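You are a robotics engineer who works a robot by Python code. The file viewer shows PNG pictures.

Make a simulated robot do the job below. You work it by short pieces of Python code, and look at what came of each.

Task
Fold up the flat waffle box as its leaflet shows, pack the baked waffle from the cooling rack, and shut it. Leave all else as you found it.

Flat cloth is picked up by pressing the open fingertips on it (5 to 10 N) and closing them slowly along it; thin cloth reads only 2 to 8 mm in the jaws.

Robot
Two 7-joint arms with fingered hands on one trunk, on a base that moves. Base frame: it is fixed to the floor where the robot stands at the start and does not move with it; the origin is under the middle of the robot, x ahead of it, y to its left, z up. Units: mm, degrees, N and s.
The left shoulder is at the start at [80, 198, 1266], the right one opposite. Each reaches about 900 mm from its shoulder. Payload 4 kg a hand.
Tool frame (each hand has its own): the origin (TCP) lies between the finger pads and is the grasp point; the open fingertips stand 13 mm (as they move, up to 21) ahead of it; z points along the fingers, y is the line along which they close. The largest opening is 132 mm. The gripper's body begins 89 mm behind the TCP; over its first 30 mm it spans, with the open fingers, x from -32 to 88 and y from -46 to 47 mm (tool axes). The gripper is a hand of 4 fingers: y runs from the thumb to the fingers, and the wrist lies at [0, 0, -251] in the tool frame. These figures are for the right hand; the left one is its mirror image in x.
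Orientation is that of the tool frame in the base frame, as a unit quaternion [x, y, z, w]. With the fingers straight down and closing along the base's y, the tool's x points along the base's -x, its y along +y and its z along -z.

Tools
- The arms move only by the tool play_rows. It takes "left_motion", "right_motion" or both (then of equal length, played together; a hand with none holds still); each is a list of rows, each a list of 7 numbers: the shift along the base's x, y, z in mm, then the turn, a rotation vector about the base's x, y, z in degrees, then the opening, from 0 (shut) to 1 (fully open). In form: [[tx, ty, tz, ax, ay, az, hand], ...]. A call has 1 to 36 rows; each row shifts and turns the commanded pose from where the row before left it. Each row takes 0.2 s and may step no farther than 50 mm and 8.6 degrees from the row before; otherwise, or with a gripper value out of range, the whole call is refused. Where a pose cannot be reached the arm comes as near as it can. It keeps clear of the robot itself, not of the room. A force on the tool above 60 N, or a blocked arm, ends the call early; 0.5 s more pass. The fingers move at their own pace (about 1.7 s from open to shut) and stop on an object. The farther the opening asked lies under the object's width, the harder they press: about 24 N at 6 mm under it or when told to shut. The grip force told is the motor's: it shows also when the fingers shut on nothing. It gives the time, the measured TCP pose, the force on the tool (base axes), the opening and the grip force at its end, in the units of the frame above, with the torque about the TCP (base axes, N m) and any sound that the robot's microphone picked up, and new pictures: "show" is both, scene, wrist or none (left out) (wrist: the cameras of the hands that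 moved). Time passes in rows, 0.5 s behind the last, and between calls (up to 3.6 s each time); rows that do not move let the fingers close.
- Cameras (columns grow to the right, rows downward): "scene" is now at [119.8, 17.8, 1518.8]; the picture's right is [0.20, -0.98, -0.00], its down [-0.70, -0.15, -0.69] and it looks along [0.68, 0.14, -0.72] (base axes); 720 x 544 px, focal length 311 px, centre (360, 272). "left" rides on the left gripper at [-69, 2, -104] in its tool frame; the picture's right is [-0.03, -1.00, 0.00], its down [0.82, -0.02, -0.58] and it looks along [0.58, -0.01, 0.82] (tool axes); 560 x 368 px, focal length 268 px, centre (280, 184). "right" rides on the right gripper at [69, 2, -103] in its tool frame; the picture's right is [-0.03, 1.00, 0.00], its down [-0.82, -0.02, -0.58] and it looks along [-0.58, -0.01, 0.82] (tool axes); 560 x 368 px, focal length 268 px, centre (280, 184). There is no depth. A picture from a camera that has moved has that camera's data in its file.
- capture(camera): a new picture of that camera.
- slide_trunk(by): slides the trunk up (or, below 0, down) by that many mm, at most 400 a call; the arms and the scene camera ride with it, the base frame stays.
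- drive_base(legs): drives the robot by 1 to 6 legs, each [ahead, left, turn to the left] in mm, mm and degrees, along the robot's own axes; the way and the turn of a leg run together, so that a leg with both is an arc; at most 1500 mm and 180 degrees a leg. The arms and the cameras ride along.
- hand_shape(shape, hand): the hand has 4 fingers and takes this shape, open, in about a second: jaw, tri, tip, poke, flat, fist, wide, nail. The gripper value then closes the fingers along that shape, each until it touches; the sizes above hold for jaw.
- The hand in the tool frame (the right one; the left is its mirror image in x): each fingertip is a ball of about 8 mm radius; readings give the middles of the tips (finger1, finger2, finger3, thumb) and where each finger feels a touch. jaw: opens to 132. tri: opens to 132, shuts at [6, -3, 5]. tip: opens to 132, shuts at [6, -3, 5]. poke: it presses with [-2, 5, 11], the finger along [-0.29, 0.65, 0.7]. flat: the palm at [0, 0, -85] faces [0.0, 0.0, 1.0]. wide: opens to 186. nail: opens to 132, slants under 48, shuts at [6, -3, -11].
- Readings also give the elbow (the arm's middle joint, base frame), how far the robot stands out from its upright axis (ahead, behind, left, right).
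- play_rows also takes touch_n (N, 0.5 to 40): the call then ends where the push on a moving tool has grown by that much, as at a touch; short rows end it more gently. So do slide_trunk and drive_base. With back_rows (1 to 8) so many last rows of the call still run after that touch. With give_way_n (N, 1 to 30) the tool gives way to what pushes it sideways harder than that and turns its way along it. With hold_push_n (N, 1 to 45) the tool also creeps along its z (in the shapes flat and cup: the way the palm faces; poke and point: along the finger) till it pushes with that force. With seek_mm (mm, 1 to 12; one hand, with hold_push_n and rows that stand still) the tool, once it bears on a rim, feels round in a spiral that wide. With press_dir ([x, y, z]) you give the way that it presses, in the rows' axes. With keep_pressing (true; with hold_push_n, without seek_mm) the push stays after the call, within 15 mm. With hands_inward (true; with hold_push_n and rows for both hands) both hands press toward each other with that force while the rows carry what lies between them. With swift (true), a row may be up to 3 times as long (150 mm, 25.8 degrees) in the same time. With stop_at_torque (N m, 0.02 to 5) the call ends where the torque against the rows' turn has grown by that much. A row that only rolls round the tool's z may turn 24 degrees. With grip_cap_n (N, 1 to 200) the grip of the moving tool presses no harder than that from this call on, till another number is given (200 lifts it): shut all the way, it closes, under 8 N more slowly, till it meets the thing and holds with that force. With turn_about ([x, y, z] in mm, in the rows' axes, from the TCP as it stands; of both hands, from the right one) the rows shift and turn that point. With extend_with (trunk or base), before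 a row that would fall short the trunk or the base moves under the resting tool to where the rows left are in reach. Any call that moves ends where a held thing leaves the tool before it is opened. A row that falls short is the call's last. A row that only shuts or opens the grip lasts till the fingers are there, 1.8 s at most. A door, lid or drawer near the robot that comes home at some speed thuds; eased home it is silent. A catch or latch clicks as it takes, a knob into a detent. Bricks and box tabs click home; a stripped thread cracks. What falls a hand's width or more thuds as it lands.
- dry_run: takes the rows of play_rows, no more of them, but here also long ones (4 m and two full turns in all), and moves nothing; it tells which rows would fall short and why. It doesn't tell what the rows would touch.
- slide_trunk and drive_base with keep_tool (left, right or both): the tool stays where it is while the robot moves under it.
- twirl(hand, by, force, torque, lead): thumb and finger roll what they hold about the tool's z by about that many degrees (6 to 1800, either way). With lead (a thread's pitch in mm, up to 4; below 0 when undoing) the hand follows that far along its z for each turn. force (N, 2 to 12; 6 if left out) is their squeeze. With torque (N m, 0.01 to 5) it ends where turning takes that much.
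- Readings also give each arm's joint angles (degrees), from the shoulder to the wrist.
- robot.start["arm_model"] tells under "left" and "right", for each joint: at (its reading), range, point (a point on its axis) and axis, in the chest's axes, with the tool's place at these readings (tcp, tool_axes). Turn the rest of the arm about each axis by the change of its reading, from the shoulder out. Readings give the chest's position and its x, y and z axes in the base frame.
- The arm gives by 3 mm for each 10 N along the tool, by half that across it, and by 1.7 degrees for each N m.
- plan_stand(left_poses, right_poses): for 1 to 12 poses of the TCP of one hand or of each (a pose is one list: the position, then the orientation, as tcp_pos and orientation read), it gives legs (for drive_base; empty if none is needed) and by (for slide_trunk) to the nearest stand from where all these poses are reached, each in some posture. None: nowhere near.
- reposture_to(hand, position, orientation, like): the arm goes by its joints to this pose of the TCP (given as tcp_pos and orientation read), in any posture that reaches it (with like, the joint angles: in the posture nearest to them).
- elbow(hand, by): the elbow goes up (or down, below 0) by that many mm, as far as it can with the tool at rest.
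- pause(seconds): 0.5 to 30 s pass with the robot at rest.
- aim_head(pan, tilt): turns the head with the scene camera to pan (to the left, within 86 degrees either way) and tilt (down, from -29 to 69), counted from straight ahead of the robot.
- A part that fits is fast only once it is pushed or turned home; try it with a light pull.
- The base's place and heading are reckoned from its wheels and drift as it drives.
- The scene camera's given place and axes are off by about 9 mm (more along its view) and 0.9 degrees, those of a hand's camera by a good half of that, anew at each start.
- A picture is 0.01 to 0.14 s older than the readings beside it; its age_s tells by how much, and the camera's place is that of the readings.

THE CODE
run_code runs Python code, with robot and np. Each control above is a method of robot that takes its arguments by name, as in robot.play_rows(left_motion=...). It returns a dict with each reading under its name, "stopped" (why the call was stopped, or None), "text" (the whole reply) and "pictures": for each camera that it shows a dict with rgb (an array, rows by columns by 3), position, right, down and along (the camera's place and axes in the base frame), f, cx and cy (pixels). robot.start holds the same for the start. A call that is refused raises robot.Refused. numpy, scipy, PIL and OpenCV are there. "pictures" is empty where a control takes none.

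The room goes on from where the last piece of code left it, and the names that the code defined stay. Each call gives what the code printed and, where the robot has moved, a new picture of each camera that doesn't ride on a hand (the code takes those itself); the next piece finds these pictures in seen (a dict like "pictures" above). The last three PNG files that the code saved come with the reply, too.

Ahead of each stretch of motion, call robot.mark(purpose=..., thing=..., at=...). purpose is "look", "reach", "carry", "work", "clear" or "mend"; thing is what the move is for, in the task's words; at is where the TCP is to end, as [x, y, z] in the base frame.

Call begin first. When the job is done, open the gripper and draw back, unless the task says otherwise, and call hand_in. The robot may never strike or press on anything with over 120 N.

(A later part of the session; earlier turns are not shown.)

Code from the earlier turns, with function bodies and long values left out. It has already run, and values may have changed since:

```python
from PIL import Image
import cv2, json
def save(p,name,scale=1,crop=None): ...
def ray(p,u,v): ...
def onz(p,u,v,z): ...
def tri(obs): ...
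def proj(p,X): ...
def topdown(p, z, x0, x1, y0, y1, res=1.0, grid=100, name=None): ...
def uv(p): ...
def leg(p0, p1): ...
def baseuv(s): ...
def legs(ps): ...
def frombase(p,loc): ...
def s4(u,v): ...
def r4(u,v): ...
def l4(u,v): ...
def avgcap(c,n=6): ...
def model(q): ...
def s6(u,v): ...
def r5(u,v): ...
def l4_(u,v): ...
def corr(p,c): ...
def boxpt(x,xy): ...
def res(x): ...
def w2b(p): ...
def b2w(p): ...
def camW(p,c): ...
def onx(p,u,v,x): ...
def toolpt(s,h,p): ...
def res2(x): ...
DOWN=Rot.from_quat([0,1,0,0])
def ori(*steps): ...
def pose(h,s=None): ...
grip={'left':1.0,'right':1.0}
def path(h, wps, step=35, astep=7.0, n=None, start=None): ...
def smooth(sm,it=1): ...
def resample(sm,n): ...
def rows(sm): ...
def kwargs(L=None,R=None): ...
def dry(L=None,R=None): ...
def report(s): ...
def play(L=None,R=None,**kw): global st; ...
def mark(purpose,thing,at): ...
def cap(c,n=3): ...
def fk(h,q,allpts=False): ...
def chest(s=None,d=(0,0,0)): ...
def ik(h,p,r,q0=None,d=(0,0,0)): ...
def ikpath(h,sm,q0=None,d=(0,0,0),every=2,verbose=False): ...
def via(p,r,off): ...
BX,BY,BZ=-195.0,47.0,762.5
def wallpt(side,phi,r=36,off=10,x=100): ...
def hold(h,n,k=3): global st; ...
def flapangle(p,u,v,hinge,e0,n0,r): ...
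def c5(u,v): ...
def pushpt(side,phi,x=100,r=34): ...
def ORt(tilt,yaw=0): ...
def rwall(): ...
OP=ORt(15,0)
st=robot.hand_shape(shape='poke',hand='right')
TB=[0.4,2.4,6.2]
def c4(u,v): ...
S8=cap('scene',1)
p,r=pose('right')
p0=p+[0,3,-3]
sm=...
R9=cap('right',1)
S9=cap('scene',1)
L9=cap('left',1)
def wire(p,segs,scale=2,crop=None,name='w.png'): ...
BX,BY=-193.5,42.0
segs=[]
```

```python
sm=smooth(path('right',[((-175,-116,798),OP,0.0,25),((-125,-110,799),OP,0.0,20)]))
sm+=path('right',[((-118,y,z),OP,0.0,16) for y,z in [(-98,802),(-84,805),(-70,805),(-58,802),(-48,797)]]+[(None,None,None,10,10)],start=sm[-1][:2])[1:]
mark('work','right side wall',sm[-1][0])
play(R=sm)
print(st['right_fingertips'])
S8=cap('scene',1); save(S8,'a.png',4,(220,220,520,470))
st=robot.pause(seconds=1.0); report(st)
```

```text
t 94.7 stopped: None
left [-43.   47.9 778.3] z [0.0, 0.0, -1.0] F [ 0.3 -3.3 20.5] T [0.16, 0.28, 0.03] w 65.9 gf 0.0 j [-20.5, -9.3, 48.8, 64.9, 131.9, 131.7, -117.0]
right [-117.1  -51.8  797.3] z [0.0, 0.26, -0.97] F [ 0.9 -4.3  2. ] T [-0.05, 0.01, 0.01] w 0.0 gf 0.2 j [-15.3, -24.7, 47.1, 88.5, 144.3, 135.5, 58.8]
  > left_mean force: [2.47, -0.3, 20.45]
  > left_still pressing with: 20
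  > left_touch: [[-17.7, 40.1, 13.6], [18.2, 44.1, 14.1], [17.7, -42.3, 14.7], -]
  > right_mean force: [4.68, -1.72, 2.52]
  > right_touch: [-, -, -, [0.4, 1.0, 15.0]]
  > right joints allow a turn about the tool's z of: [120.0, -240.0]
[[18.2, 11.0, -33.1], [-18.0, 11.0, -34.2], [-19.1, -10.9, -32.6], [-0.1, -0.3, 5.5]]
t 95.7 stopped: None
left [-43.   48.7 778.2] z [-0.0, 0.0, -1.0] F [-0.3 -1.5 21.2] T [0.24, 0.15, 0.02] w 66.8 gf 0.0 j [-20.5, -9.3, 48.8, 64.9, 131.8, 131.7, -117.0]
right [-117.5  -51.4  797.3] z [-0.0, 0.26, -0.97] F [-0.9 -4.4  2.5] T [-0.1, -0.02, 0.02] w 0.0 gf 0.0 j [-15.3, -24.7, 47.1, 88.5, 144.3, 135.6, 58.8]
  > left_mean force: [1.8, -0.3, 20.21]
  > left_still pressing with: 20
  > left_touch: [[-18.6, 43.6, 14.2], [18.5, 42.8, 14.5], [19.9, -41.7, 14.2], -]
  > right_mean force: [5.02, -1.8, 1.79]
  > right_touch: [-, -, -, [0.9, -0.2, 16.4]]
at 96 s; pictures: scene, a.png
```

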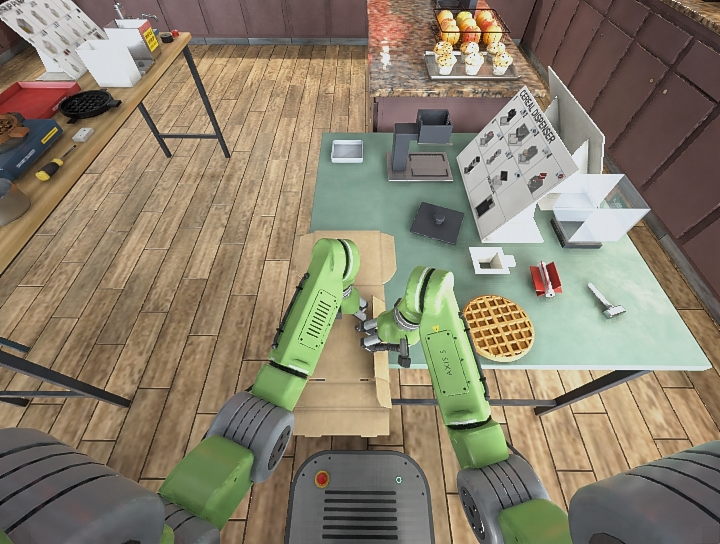

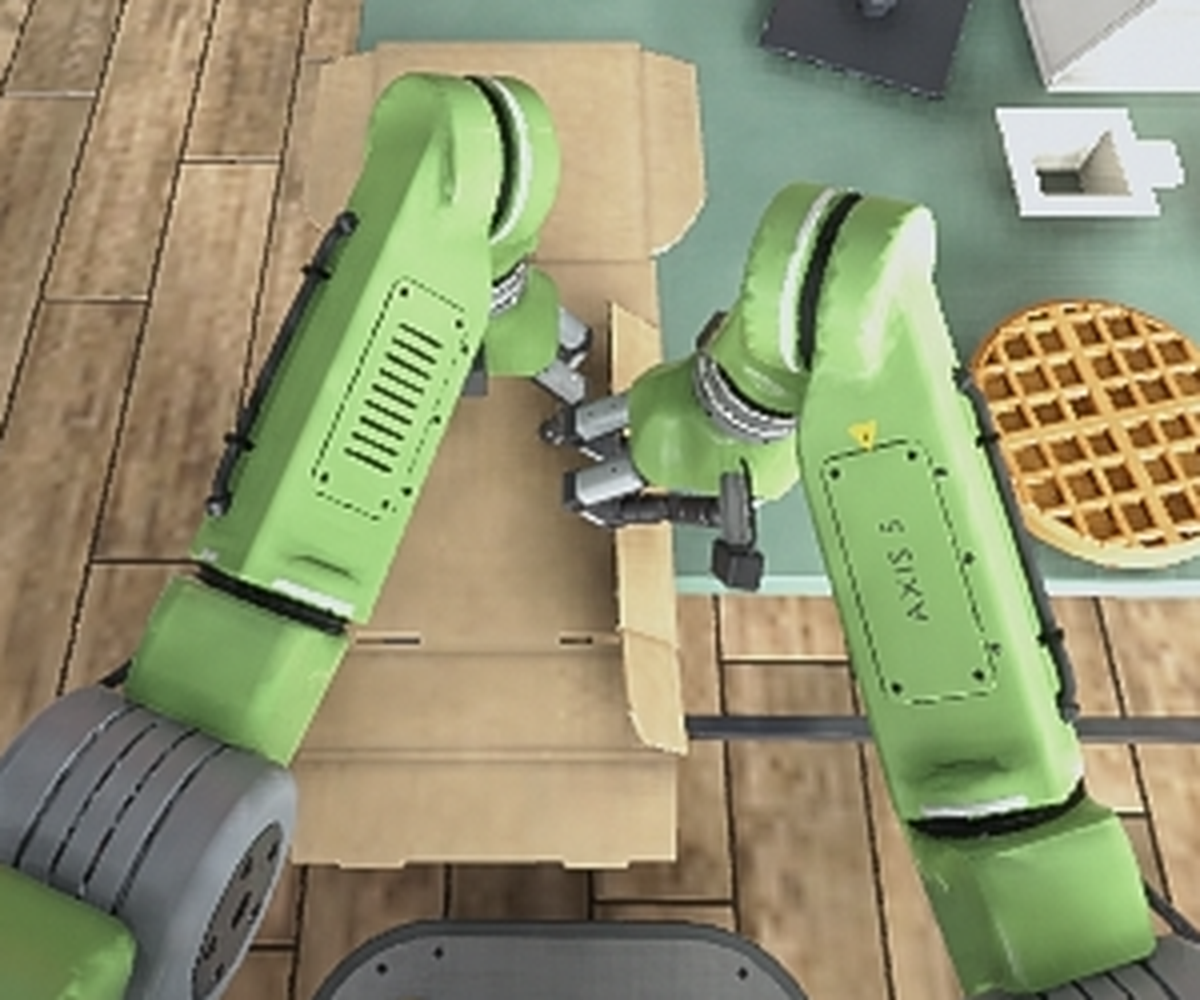

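```python
sm=smooth(path('right',[((-118,-64,803),OP,0.0,14),((-122,-88,805),OP,0.0,16),((-150,-110,803),OP,0.0,22),((-232,-110,799),OP,0.0,25)]))
mark('reach','right ear',sm[-1][0])
play(R=sm)
R9=cap('right',1); S9=cap('scene',1)
wire(R9,segs,2,name='r.png'); wire(S9,segs,5,(240,250,460,450),name='a.png')
```

```text
t 98.1 stopped: None
left [-42.8  50.  777.1] z [0.0, -0.0, -1.0] F [ 0.8 -1.3 20.4] T [0.11, 0.25, 0.03] w 66.3 gf 0.1 j [-20.5, -9.3, 48.8, 64.9, 131.9, 131.7, -117.0]
right [-232.2 -107.   800.3] z [0.01, 0.26, -0.97] F [-0.8 -0.4 -0.1] T [-0.01, -0.01, -0.02] w 0.0 gf 0.1 j [-7.9, -49.4, 46.3, 111.7, 145.5, 134.4, 51.9]
  > left_still pressing with: 20
  > left_touch: [[-18.4, 42.8, 15.1], [19.0, 42.3, 13.8], [19.4, -42.6, 14.2], -]
  > right joints allow a turn about the tool's z of: [130.0, -230.0]
at 98 s; pictures: scene, r.png, a.png
```

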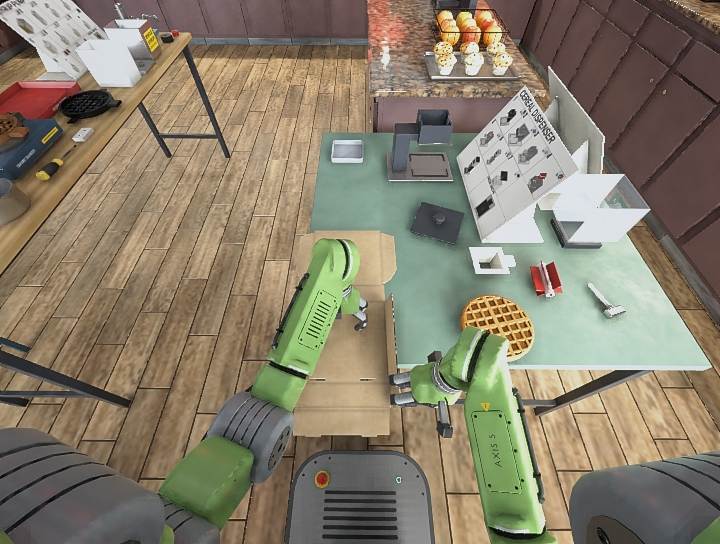

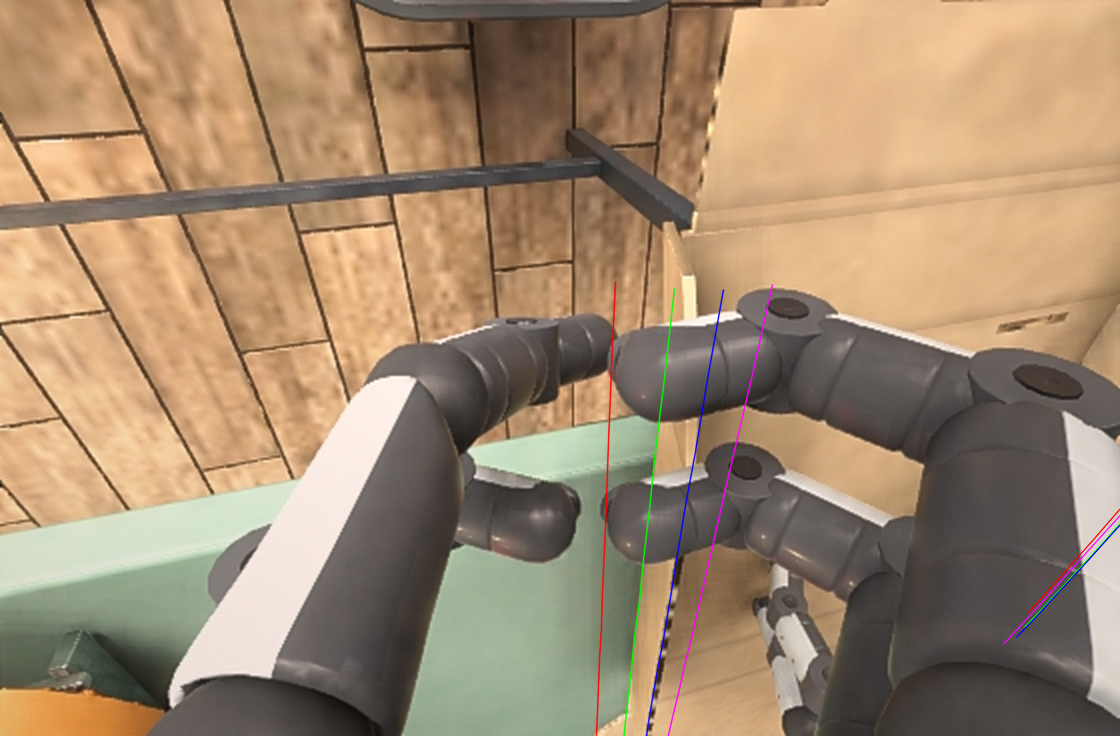

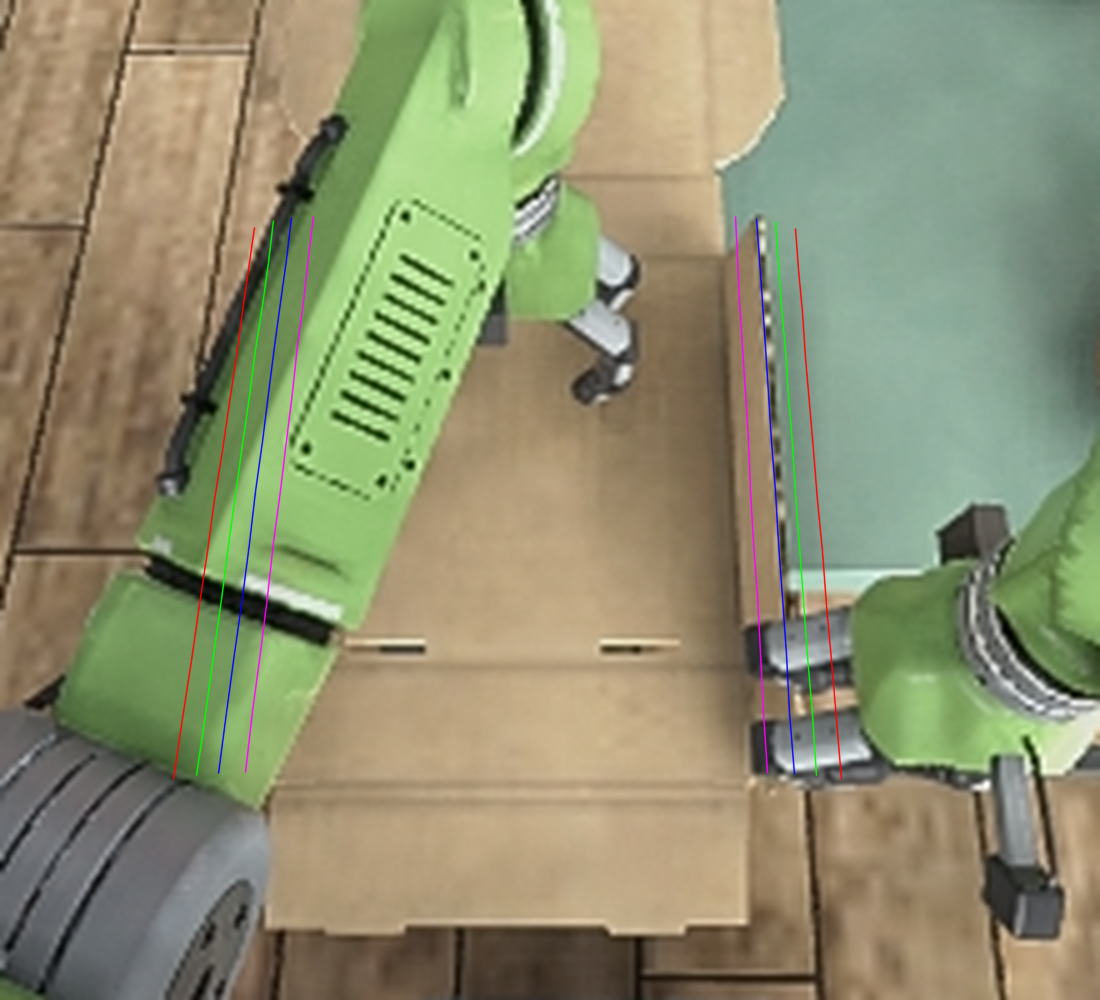

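```python
def earpt(side,phi,r=40,off=9.5,z=794,hy=113):
    a=np.radians(phi); return np.array([BX-r*np.cos(a)-off*np.sin(a),BY+side*(hy-r*np.sin(a)+off*np.cos(a)),z])
def earwp(a):
    O=ORt(15,np.clip(a,0,110)*0.3); return (via(earpt(-1,a),O,TB),O,0.0,16)
sm=path('right',[earwp(a) for a in (0,20,40,60,80,100,115,115,90,65,40,30)])
dry(R=sm)
mark('work','right ear',earwp(115)[0])
play(R=sm)
R9=cap('right',1); S9=cap('scene',1); L9=cap('left',1)
save(R9,'r.png',2); save(S9,'a.png',5,(240,250,460,450)); save(L9,'l.png',2)
```

```text
every row is in reach
right fingertips at the last pose, as now bent (base frame): [[657.0, -258.0, 833.0], [672.0, -225.0, 834.0], [691.0, -233.0, 827.0], [665.0, -242.0, 793.0]]
t 101.8 stopped: None
left [-42.5  50.3 776.8] z [0.01, 0.0, -1.0] F [ 0.4 -0.7 20.8] T [0.26, 0.08, 0.03] w 66.2 gf 0.0 j [-20.5, -9.4, 48.8, 65.1, 131.9, 131.4, -116.8]
right [-232.8  -62.6  799.4] z [0.04, 0.26, -0.96] F [ 0.5  0.5 -0.3] T [0.0, 0.02, 0.0] w 0.0 gf 0.0 j [-20.7, -44.8, 39.4, 115.6, 147.6, 128.3, 76.9]
  > left_still pressing with: 20
  > left_touch: [[-17.1, 43.0, 13.6], [18.6, 42.2, 13.9], [20.0, -41.7, 14.6], -]
  > right joints allow a turn about the tool's z of: [100.0, -250.0]
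at 102 s; pictures: scene, r.png, a.png, l.png
```

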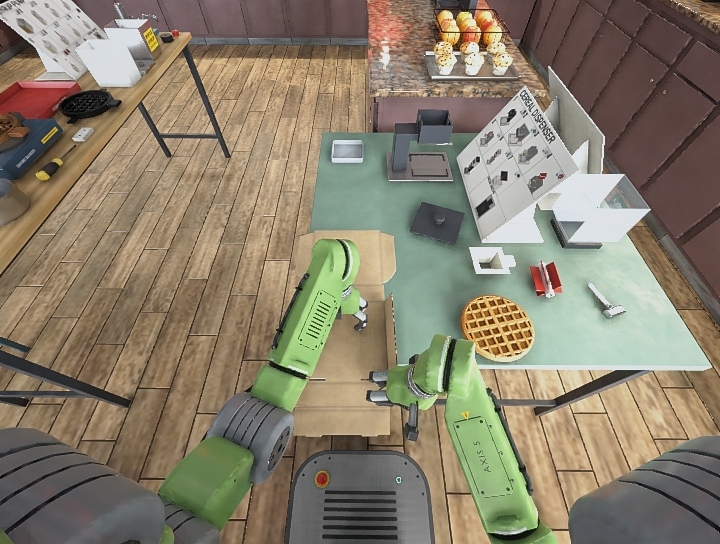

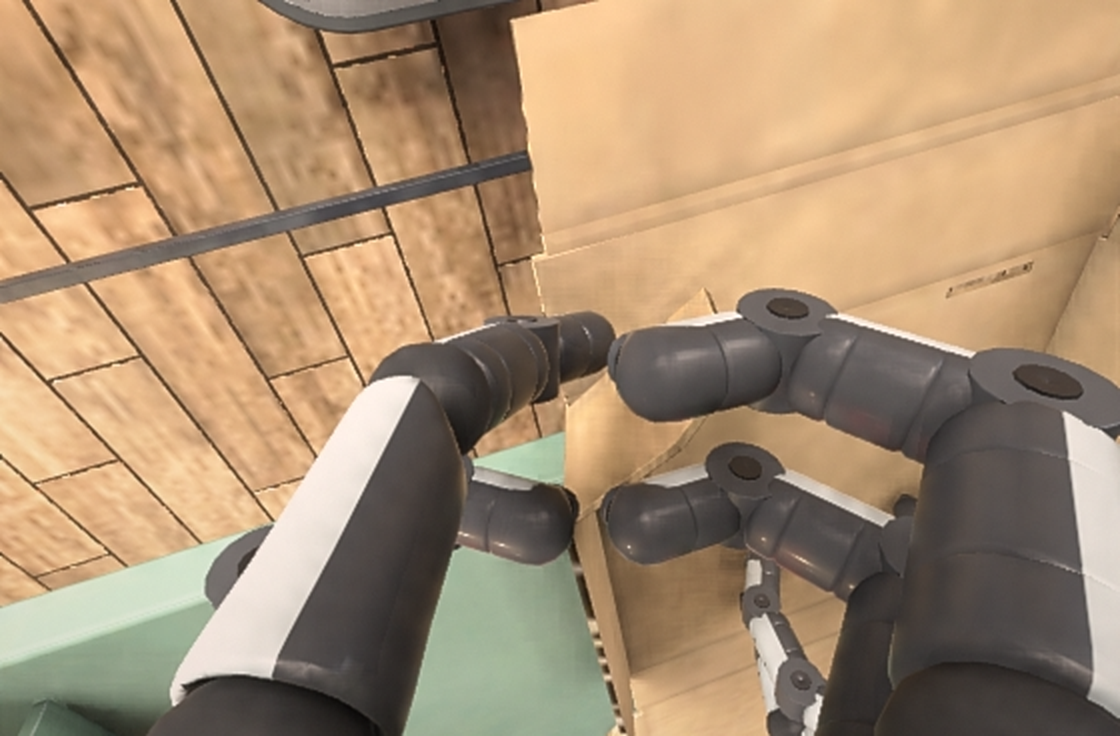

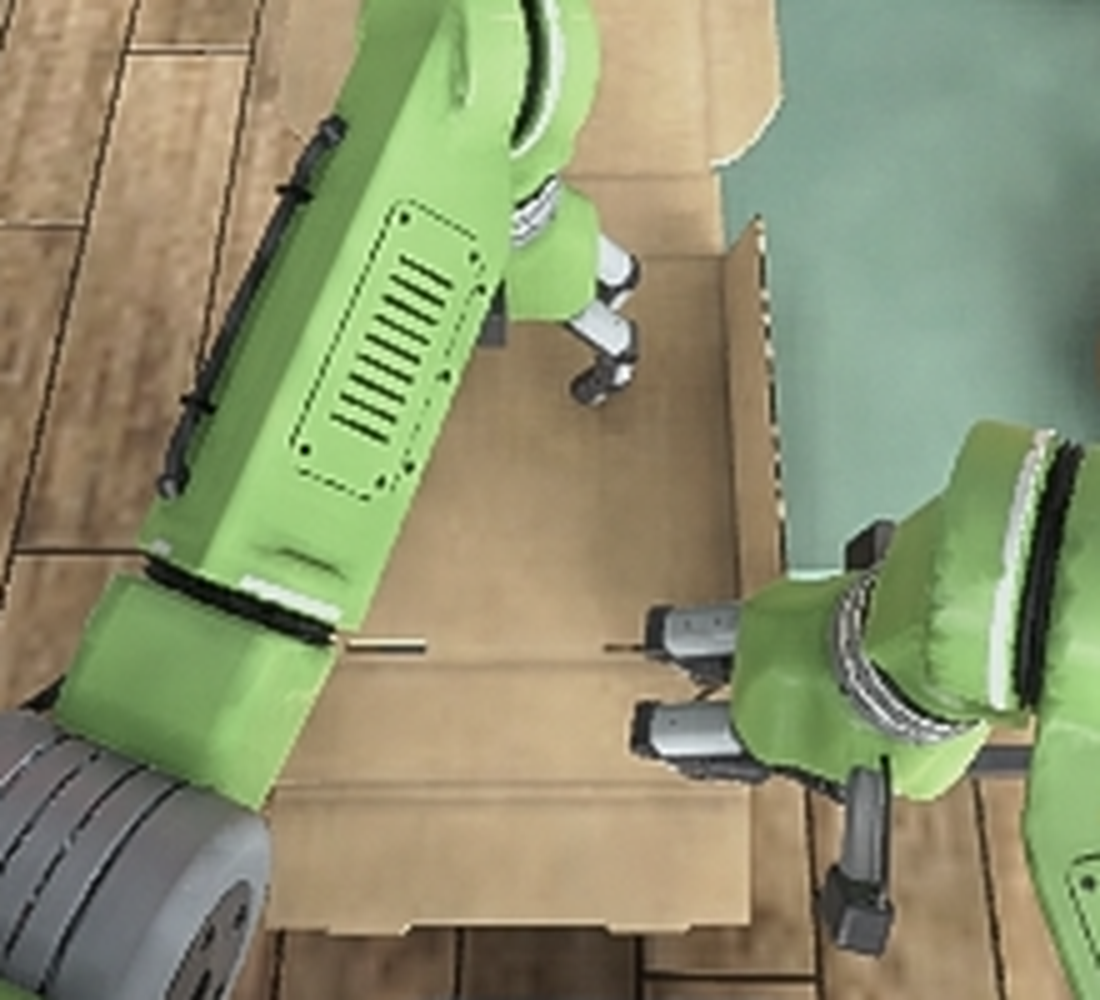

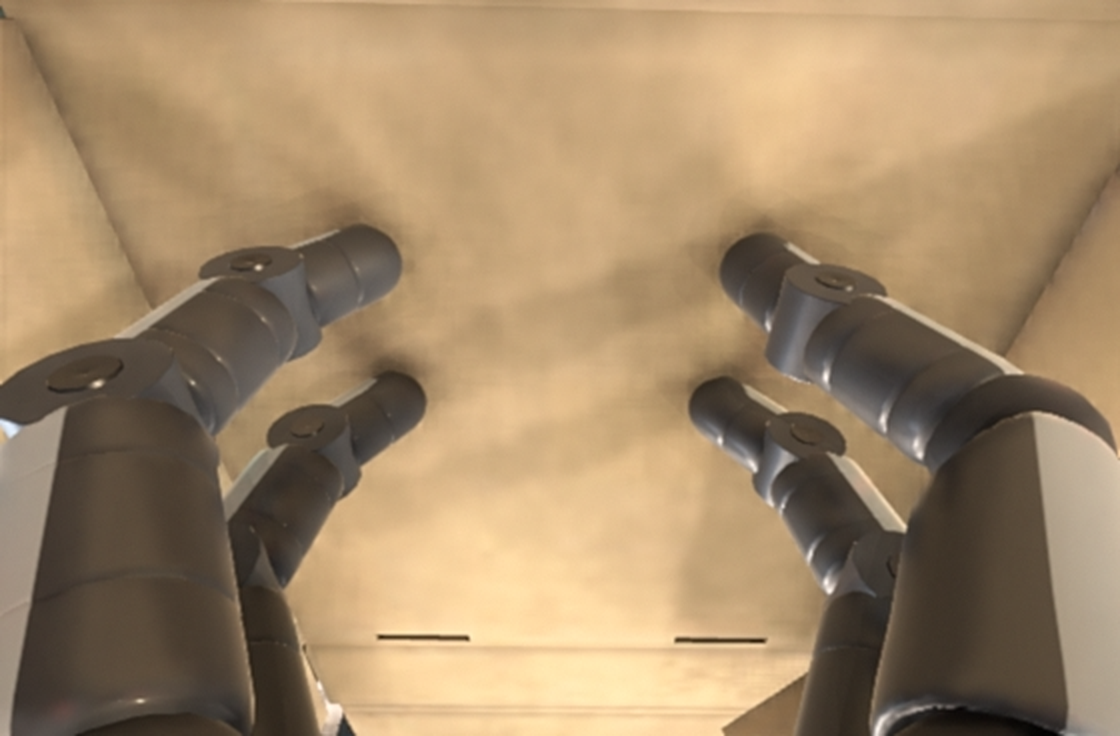

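```python
sm=path('right',[earwp(a) for a in (55,80,100,115,115,90,65)]+[((-228,-42,815),ORt(10,10),0.0,16),((-215,-50,850),ORt(5,0),0.0,20)])
mark('work','right ear',earwp(115)[0])
play(R=sm)
R9=cap('right',1); S9=cap('scene',1); L9=cap('left',1)
save(R9,'r.png',2); save(S9,'a.png',5,(240,250,460,450)); save(L9,'l.png',2)
print(b2w(st['left_elbow']),b2w(st['right_elbow']))
```

```text
t 105.3 stopped: None
left [-42.5  50.6 777.1] z [0.0, 0.0, -1.0] F [ 0.5  0.9 20.1] T [0.13, 0.21, 0.0] w 66.2 gf 0.0 j [-20.4, -9.3, 48.8, 65.0, 131.9, 131.7, -117.0]
right [-215.8  -51.7  848.5] z [0.0, 0.09, -1.0] F [-0.1  0.1  0.2] T [-0.01, 0.04, 0.01] w 0.0 gf 0.1 j [-30.4, -46.4, 63.0, 100.2, 121.2, 152.0, 58.0]
  > left_still pressing with: 20
  > left_touch: [[-18.8, 41.7, 15.3], [19.2, 40.6, 14.7], [19.0, -42.2, 13.7], -]
  > right joints allow a turn about the tool's z of: [120.0, -240.0]
[-326.1  160.3  985.6] [-466.4 -216.6  994.9]
at 105 s; pictures: scene, r.png, a.png, l.png
```

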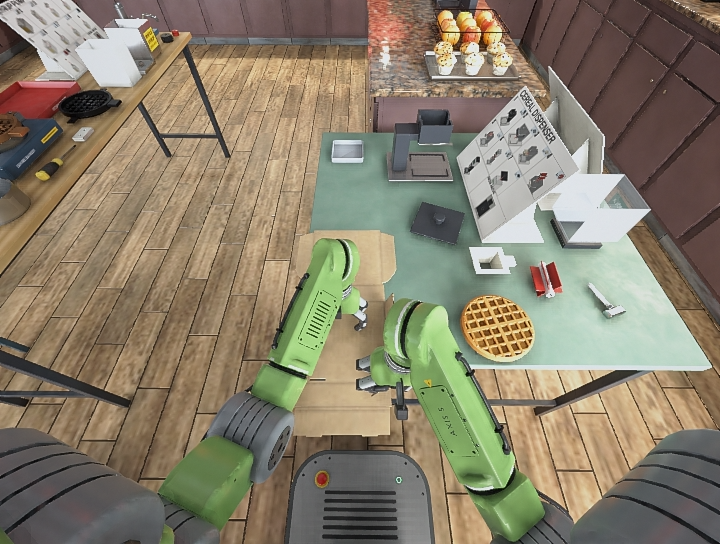

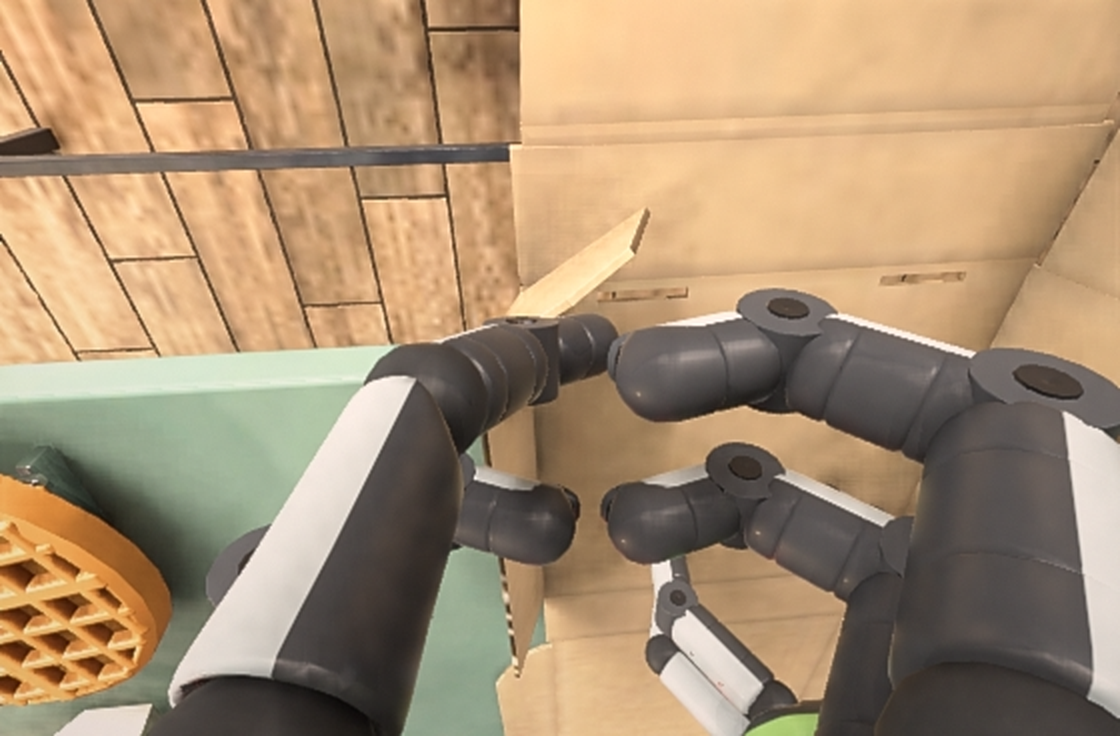

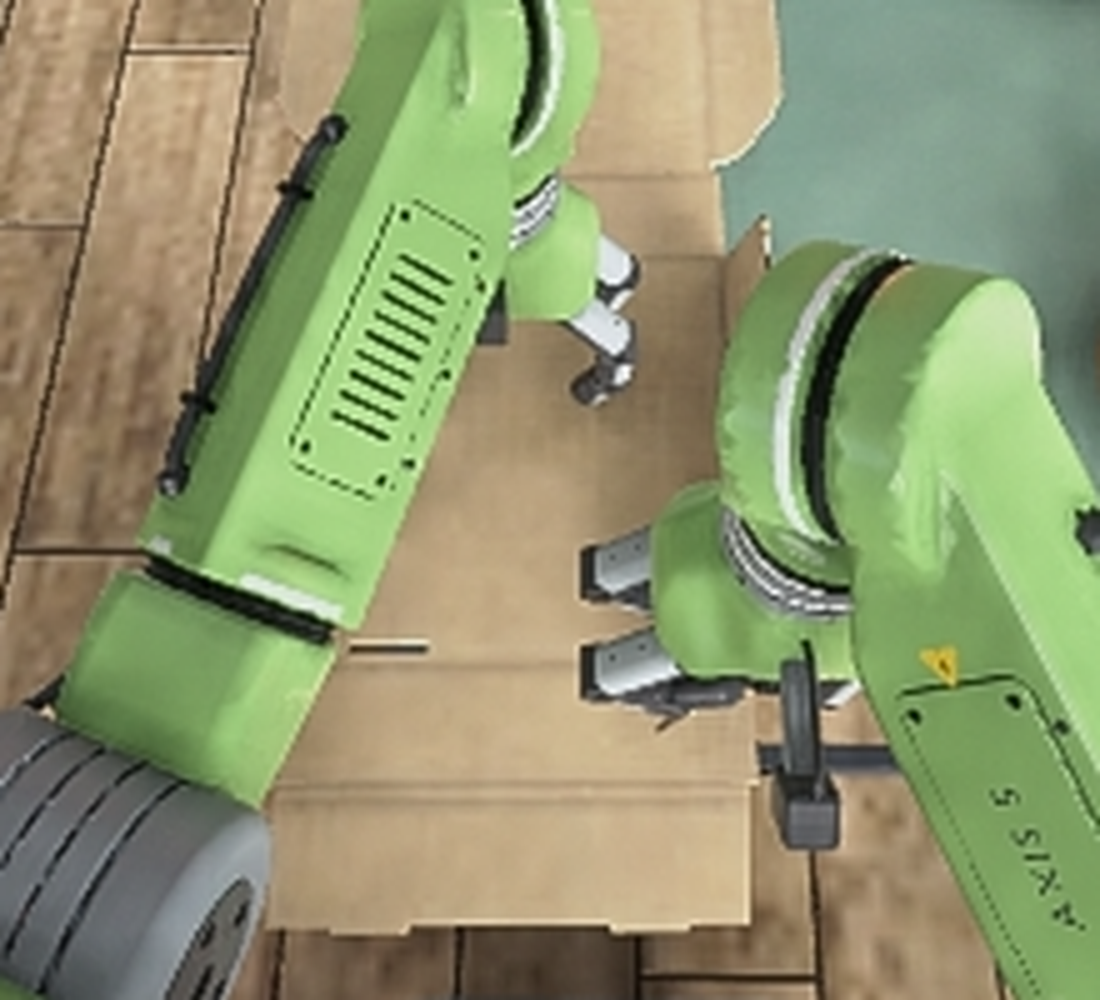

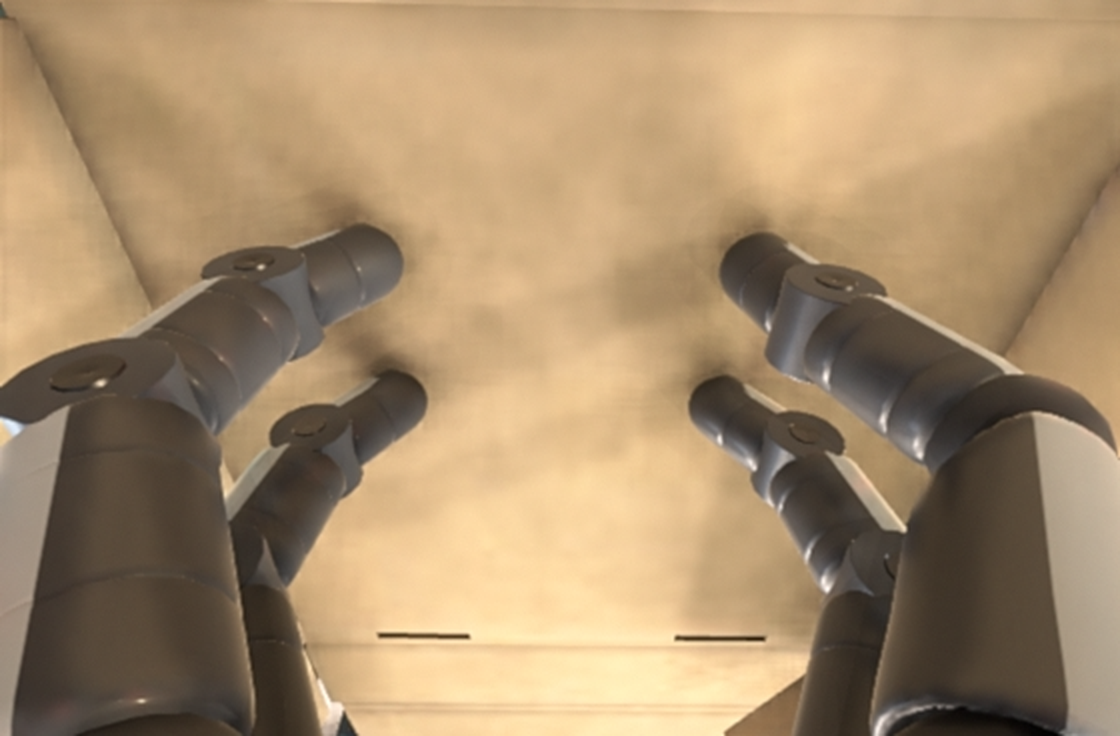

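```python
def earwp(a):
    O=ORt(15,np.clip(a,0,135)/3); return (via(earpt(-1,a),O,TB),O,0.0,16)
sm=path('right',[((-236,-55,815),ORt(12,8),0.0,22)]+[earwp(a) for a in (45,70,90,110,126,141)]+[(None,None,None,10,11)])
mark('work','right ear',earwp(141)[0])
play(R=sm)
R9=cap('right',1); L9=cap('left',1)
save(R9,'r.png',2); save(L9,'l.png',2); print(st['right_fingertips'])
```

```text
t 110.0 stopped: None
left [-43.1  51.4 777.2] z [0.0, -0.0, -1.0] F [ 1.6  0.2 22. ] T [0.07, 0.21, 0.07] w 66.4 gf 0.1 j [-20.3, -9.4, 49.0, 65.0, 131.9, 131.9, -117.2]
right [-170.8  -40.4  800.3] z [0.18, 0.19, -0.97] F [-1.7 -1.   2.2] T [-0.06, 0.0, -0.05] w 0.0 gf 0.0 j [-27.5, -34.2, 36.5, 111.5, 141.8, 123.8, 120.0]
  > left_mean force: [0.69, 1.45, 19.98]
  > left_still pressing with: 20
  > left_touch: [[-18.4, 42.5, 14.8], [19.3, 43.0, 15.0], [18.9, -42.3, 14.9], -]
  > right_mean force: [0.42, -2.02, 2.16]
  > right_touch: [-, -, [-17.6, -31.5, -17.8], -]
  > right joints allow a turn about the tool's z of: [50.0, -300.0]
[[18.2, 11.0, -33.1], [-18.0, 11.0, -34.2], [-17.6, -10.2, -33.0], [0.7, 0.3, 5.5]]
at 110 s; pictures: scene, r.png, l.png
```

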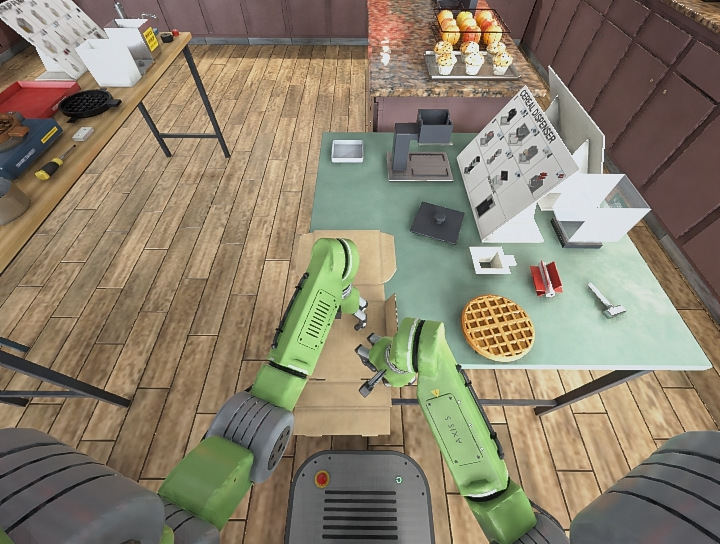

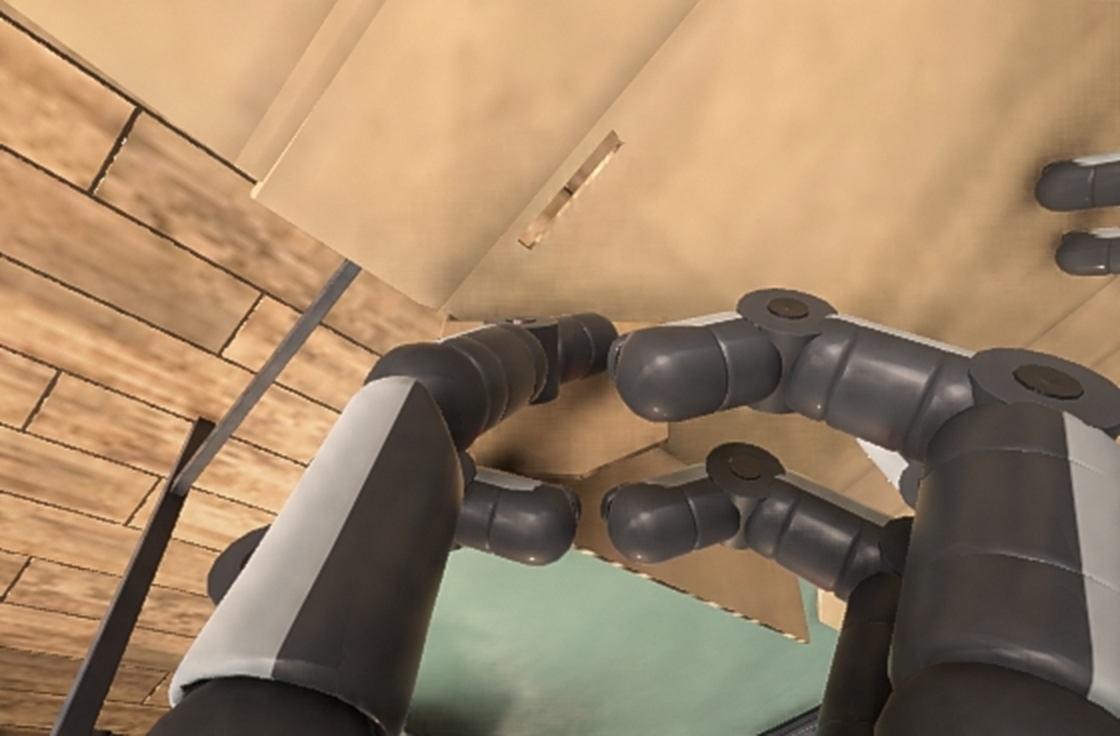

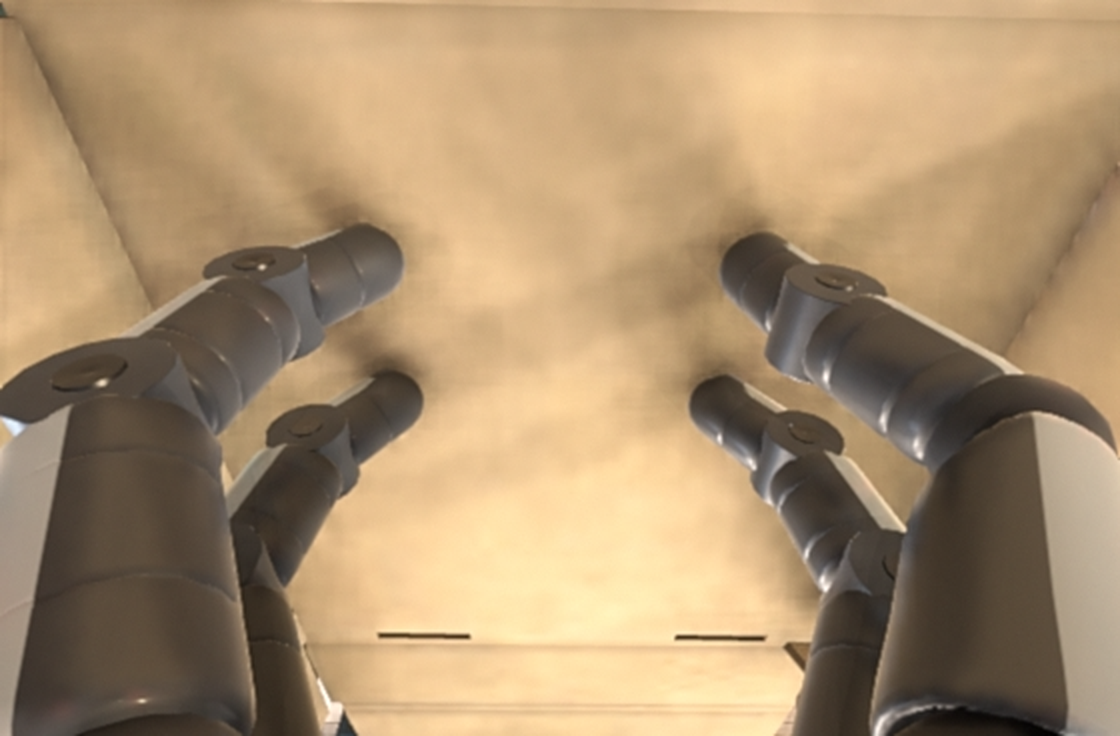

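```python
sm=path('right',[earwp(a) for a in (122,100,78)]+[((-226,-38,812),ORt(10,14),0.0,16),((-215,-50,850),ORt(5,0),0.0,20)])
mark('clear','right ear',sm[-1][0])
play(R=sm)
R9=cap('right',1); L9=cap('left',1)
save(R9,'r.png',2); save(L9,'l.png',2)
```

```text
t 112.6 stopped: None
left [-41.8  51.3 778. ] z [0.0, -0.0, -1.0] F [ 1.4  0.5 20.6] T [0.12, 0.22, 0.02] w 66.3 gf 0.0 j [-20.3, -9.4, 49.0, 65.0, 131.8, 131.9, -117.3]
right [-213.6  -48.4  848. ] z [0.0, 0.09, -1.0] F [-0.2  0.4 -0.5] T [0.01, 0.01, -0.03] w 0.0 gf 0.1 j [-30.9, -47.3, 65.1, 98.7, 121.9, 151.0, 59.6]
  > left_still pressing with: 20
  > left_touch: [[-18.5, 41.9, 13.5], [19.4, 42.4, 14.1], [19.2, -41.9, 14.4], -]
  > right joints allow a turn about the tool's z of: [120.0, -240.0]
at 113 s; pictures: scene, r.png, l.png
```

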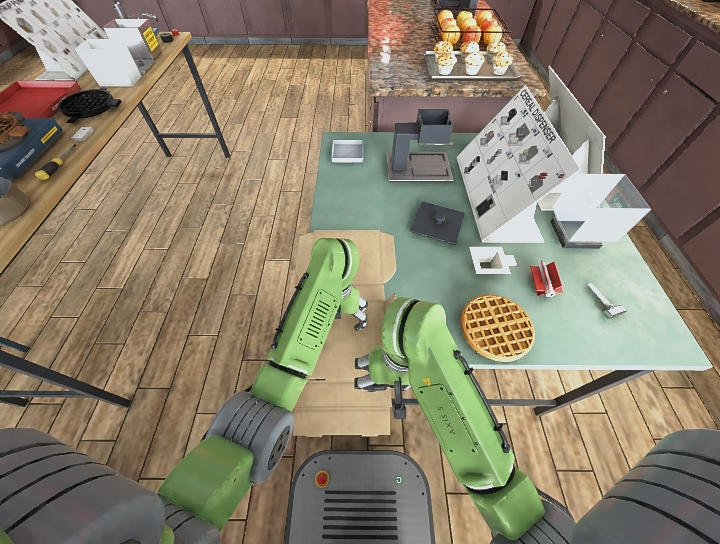

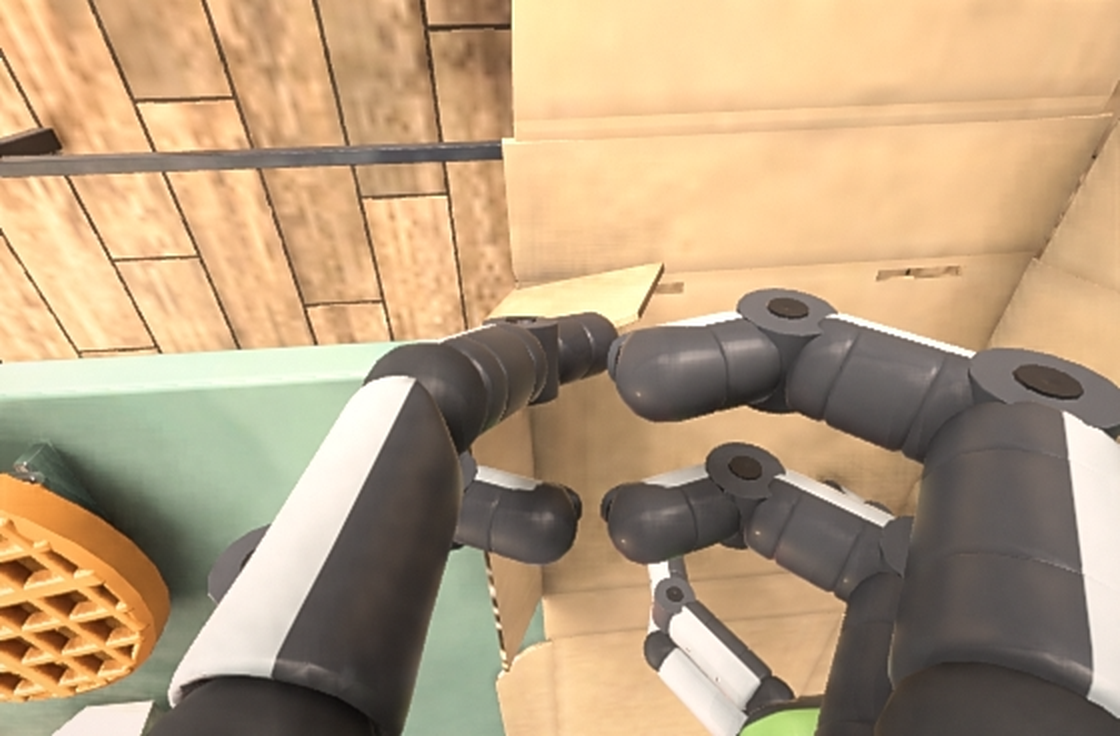

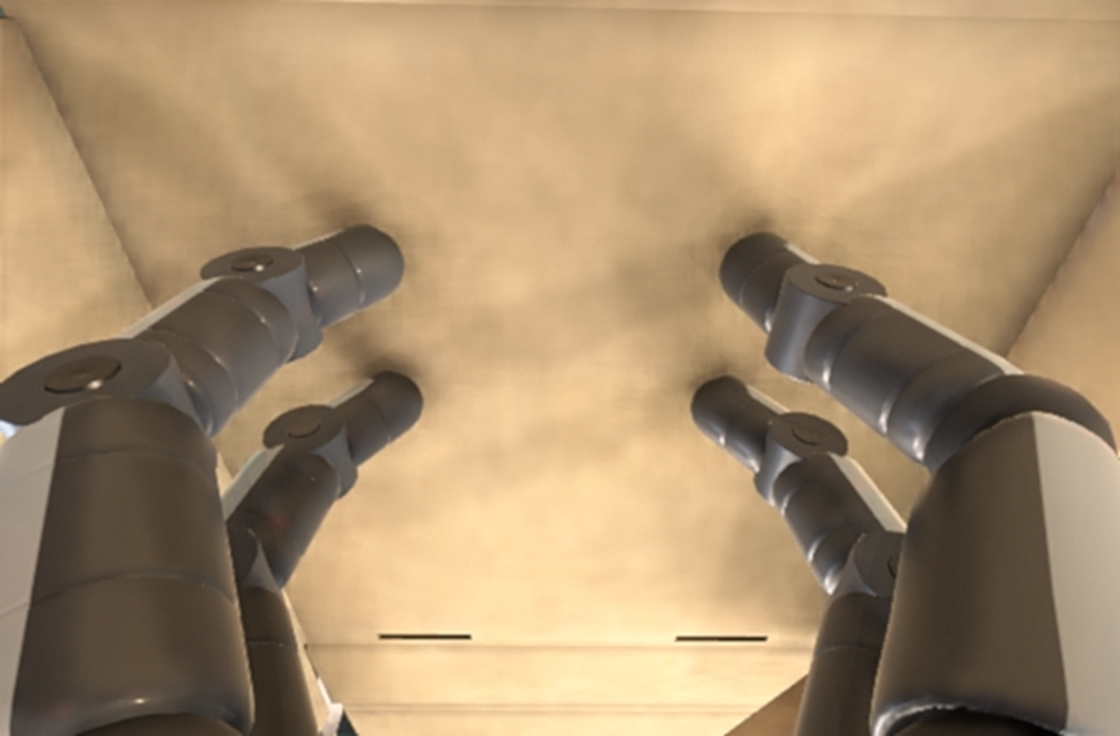

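```python
print(flapangle(R9,505/2,668/2,(BX+214,-66,BZ-1.5),(0,-1,0),(0,0,1),50))
O90=ori(('z',90))
pl,_=pose('left'); pl=pl+[0,0,-6]
Ls=smooth(path('left',[(pl+[0,3,30],DOWN,0.45,16),((-50,80,850),ori(('z',10)),0.3,22),((-85,185,852),ori(('z',40)),0.0,28),((-160,208,835),ori(('z',78)),0.0,25),((-172,206,798),O90,0.0,16)],start=(pl,DOWN)))
Rs=smooth(path('right',[((-195,-50,855),ori(('z',14)),0.85,25,3),((-130,-25,855),ori(('z',45)),0.55,25),((-42,15,835),ori(('z',82)),0.25,25),((-33,17,786),O90,0.25,16)]))
print(len(Ls),len(Rs)); dry(Ls,Rs)
```

```text
(np.float64(67.0), np.float64(0.5))
20 19
every row is in reach
left fingertips at the last pose, as now bent (base frame): [[394.0, -150.0, 788.0], [428.0, -159.0, 788.0], [450.0, -80.0, 788.0], [416.0, -71.0, 787.0]]
right fingertips at the last pose, as now bent (base frame): [[657.0, -45.0, 820.0], [622.0, -35.0, 821.0], [628.0, -14.0, 820.0], [643.0, -29.0, 782.0]]
at 113 s; pictures: scene
```

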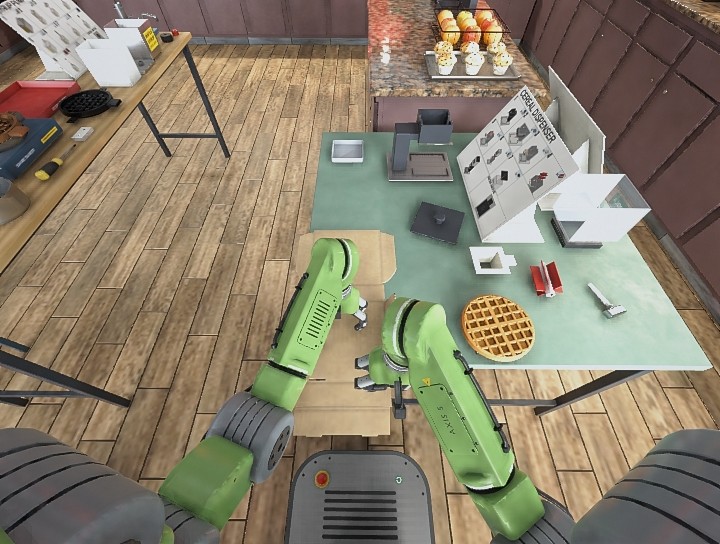

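```python
n=max(len(Ls),len(Rs))-1
print(min(np.linalg.norm(a[0]-b[0]) for a,b in zip(resample(Ls,n),resample(Rs,n))))
mark('reach','base of the box',(-33,17,777))
st=robot.hand_shape(shape='jaw',hand='right'); grip['right']=1.0
Rs=[(a[0],a[1],g) for a,g in zip(Rs,np.clip(np.linspace(1,-0.3,len(Rs)),0.25,1))]
play(Ls,Rs)
hold('right',10,4)
p,r=pose('right'); tgt=p+[64,0,0]
mark('work','flat waffle box',tgt)
play(R=path('right',[(p+[4,0,0],r,0.25,5),(p+[60,0,0],r,0.25,12),(tgt,r,0.25,5)]),hold_push_n=10,keep_pressing=True)
hold('right',24,3)
S10=cap('scene',1); L10=cap('left',1); R10=cap('right',1)
save(S10,'a.png',5,(240,220,460,430)); save(L10,'l.png',2); save(R10,'r.png',2)
```

```text
171.98785436728227
t 118.5 stopped: None
left [-175.7  206.   794. ] z [-0.0, -0.0, -1.0] F [-0.   0.9  0.7] T [-0.05, -0.0, 0.02] w 0.2 gf 24.3 j [2.3, -35.4, 40.9, 107.8, 118.9, 149.3, -62.8]
right [-35.9  16.1 786.9] z [0.0, 0.0, -1.0] F [-0.7  0.2  0. ] T [-0.0, -0.02, 0.01] w 32.7 gf 0.0 j [-28.9, -6.3, 62.1, 43.2, 137.6, 122.5, -14.6]
  > left joints allow a turn about the tool's z of: [130.0, -240.0]
  > right joints allow a turn about the tool's z of: [200.0, -160.0]
t 119.6 stopped: None
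left [-176.1  205.7  793.4] z [0.0, -0.0, -1.0] F [-0.6 -0.1  0.3] T [-0.01, -0.01, 0.03] w 0.2 gf 23.3 j [2.1, -35.1, 40.7, 107.6, 119.0, 149.1, -62.6]
right [-33.1  16.4 777.2] z [0.01, 0.0, -1.0] F [-0.3  0.   9.1] T [-0.07, 0.19, 0.03] w 32.9 gf 0.1 j [-28.8, -5.2, 59.8, 43.0, 138.9, 120.4, -13.5]
  > left_mean force: [-0.23, 0.16, -0.35]
  > right_mean force: [0.32, -0.33, 2.69]
  > right_still pressing with: 10
  > right_touch: [[19.3, 23.2, 14.5], [-17.7, 23.6, 13.9], [-18.2, -24.2, 14.4], -]
  > right joints allow a turn about the tool's z of: [190.0, -170.0]
t 121.5 stopped: None
left [-175.8  205.9  793.3] z [0.0, -0.0, -1.0] F [ 0.1 -0.2 -0.1] T [-0.02, -0.01, -0.01] w 0.2 gf 23.5 j [2.1, -35.1, 40.8, 107.6, 119.0, 149.2, -62.6]
right [ 30.   18.4 776.9] z [0.0, -0.0, -1.0] F [-4.4 -1.2  9.5] T [0.03, 0.01, 0.02] w 31.7 gf 0.1 j [-25.6, 12.5, 48.1, 33.2, 141.9, 114.9, -13.5]
  > right_still pressing with: 10
  > right_touch: [[18.2, 18.8, 13.5], [-18.0, 24.3, 14.4], [-18.2, -20.8, 14.3], -]
  > right joints allow a turn about the tool's z of: [190.0, -160.0]
t 122.6 stopped: None
left [-176.9  205.5  793.7] z [0.0, -0.0, -1.0] F [ 0.5  0.2 -0.3] T [-0.01, -0.0, -0.01] w 0.2 gf 24.0 j [2.1, -35.1, 40.7, 107.6, 119.0, 149.1, -62.6]
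right [ 29.8  17.1 776.6] z [0.01, 0.0, -1.0] F [-2.8 -1.7 23.1] T [0.11, 0.11, 0.13] w 33.3 gf 0.0 j [-25.5, 12.7, 47.5, 33.5, 142.4, 114.1, -13.4]
  > left_mean force: [0.01, -0.12, -0.18]
  > right_mean force: [0.56, -3.93, 19.58]
  > right_still pressing with: 24
  > right_touch: [[20.0, 20.3, 13.5], [-17.5, 24.1, 13.2], [-17.0, -22.4, 14.3], [19.3, -24.9, 14.2]]
  > right joints allow a turn about the tool's z of: [190.0, -160.0]
at 123 s; pictures: scene, a.png, l.png, r.png
```

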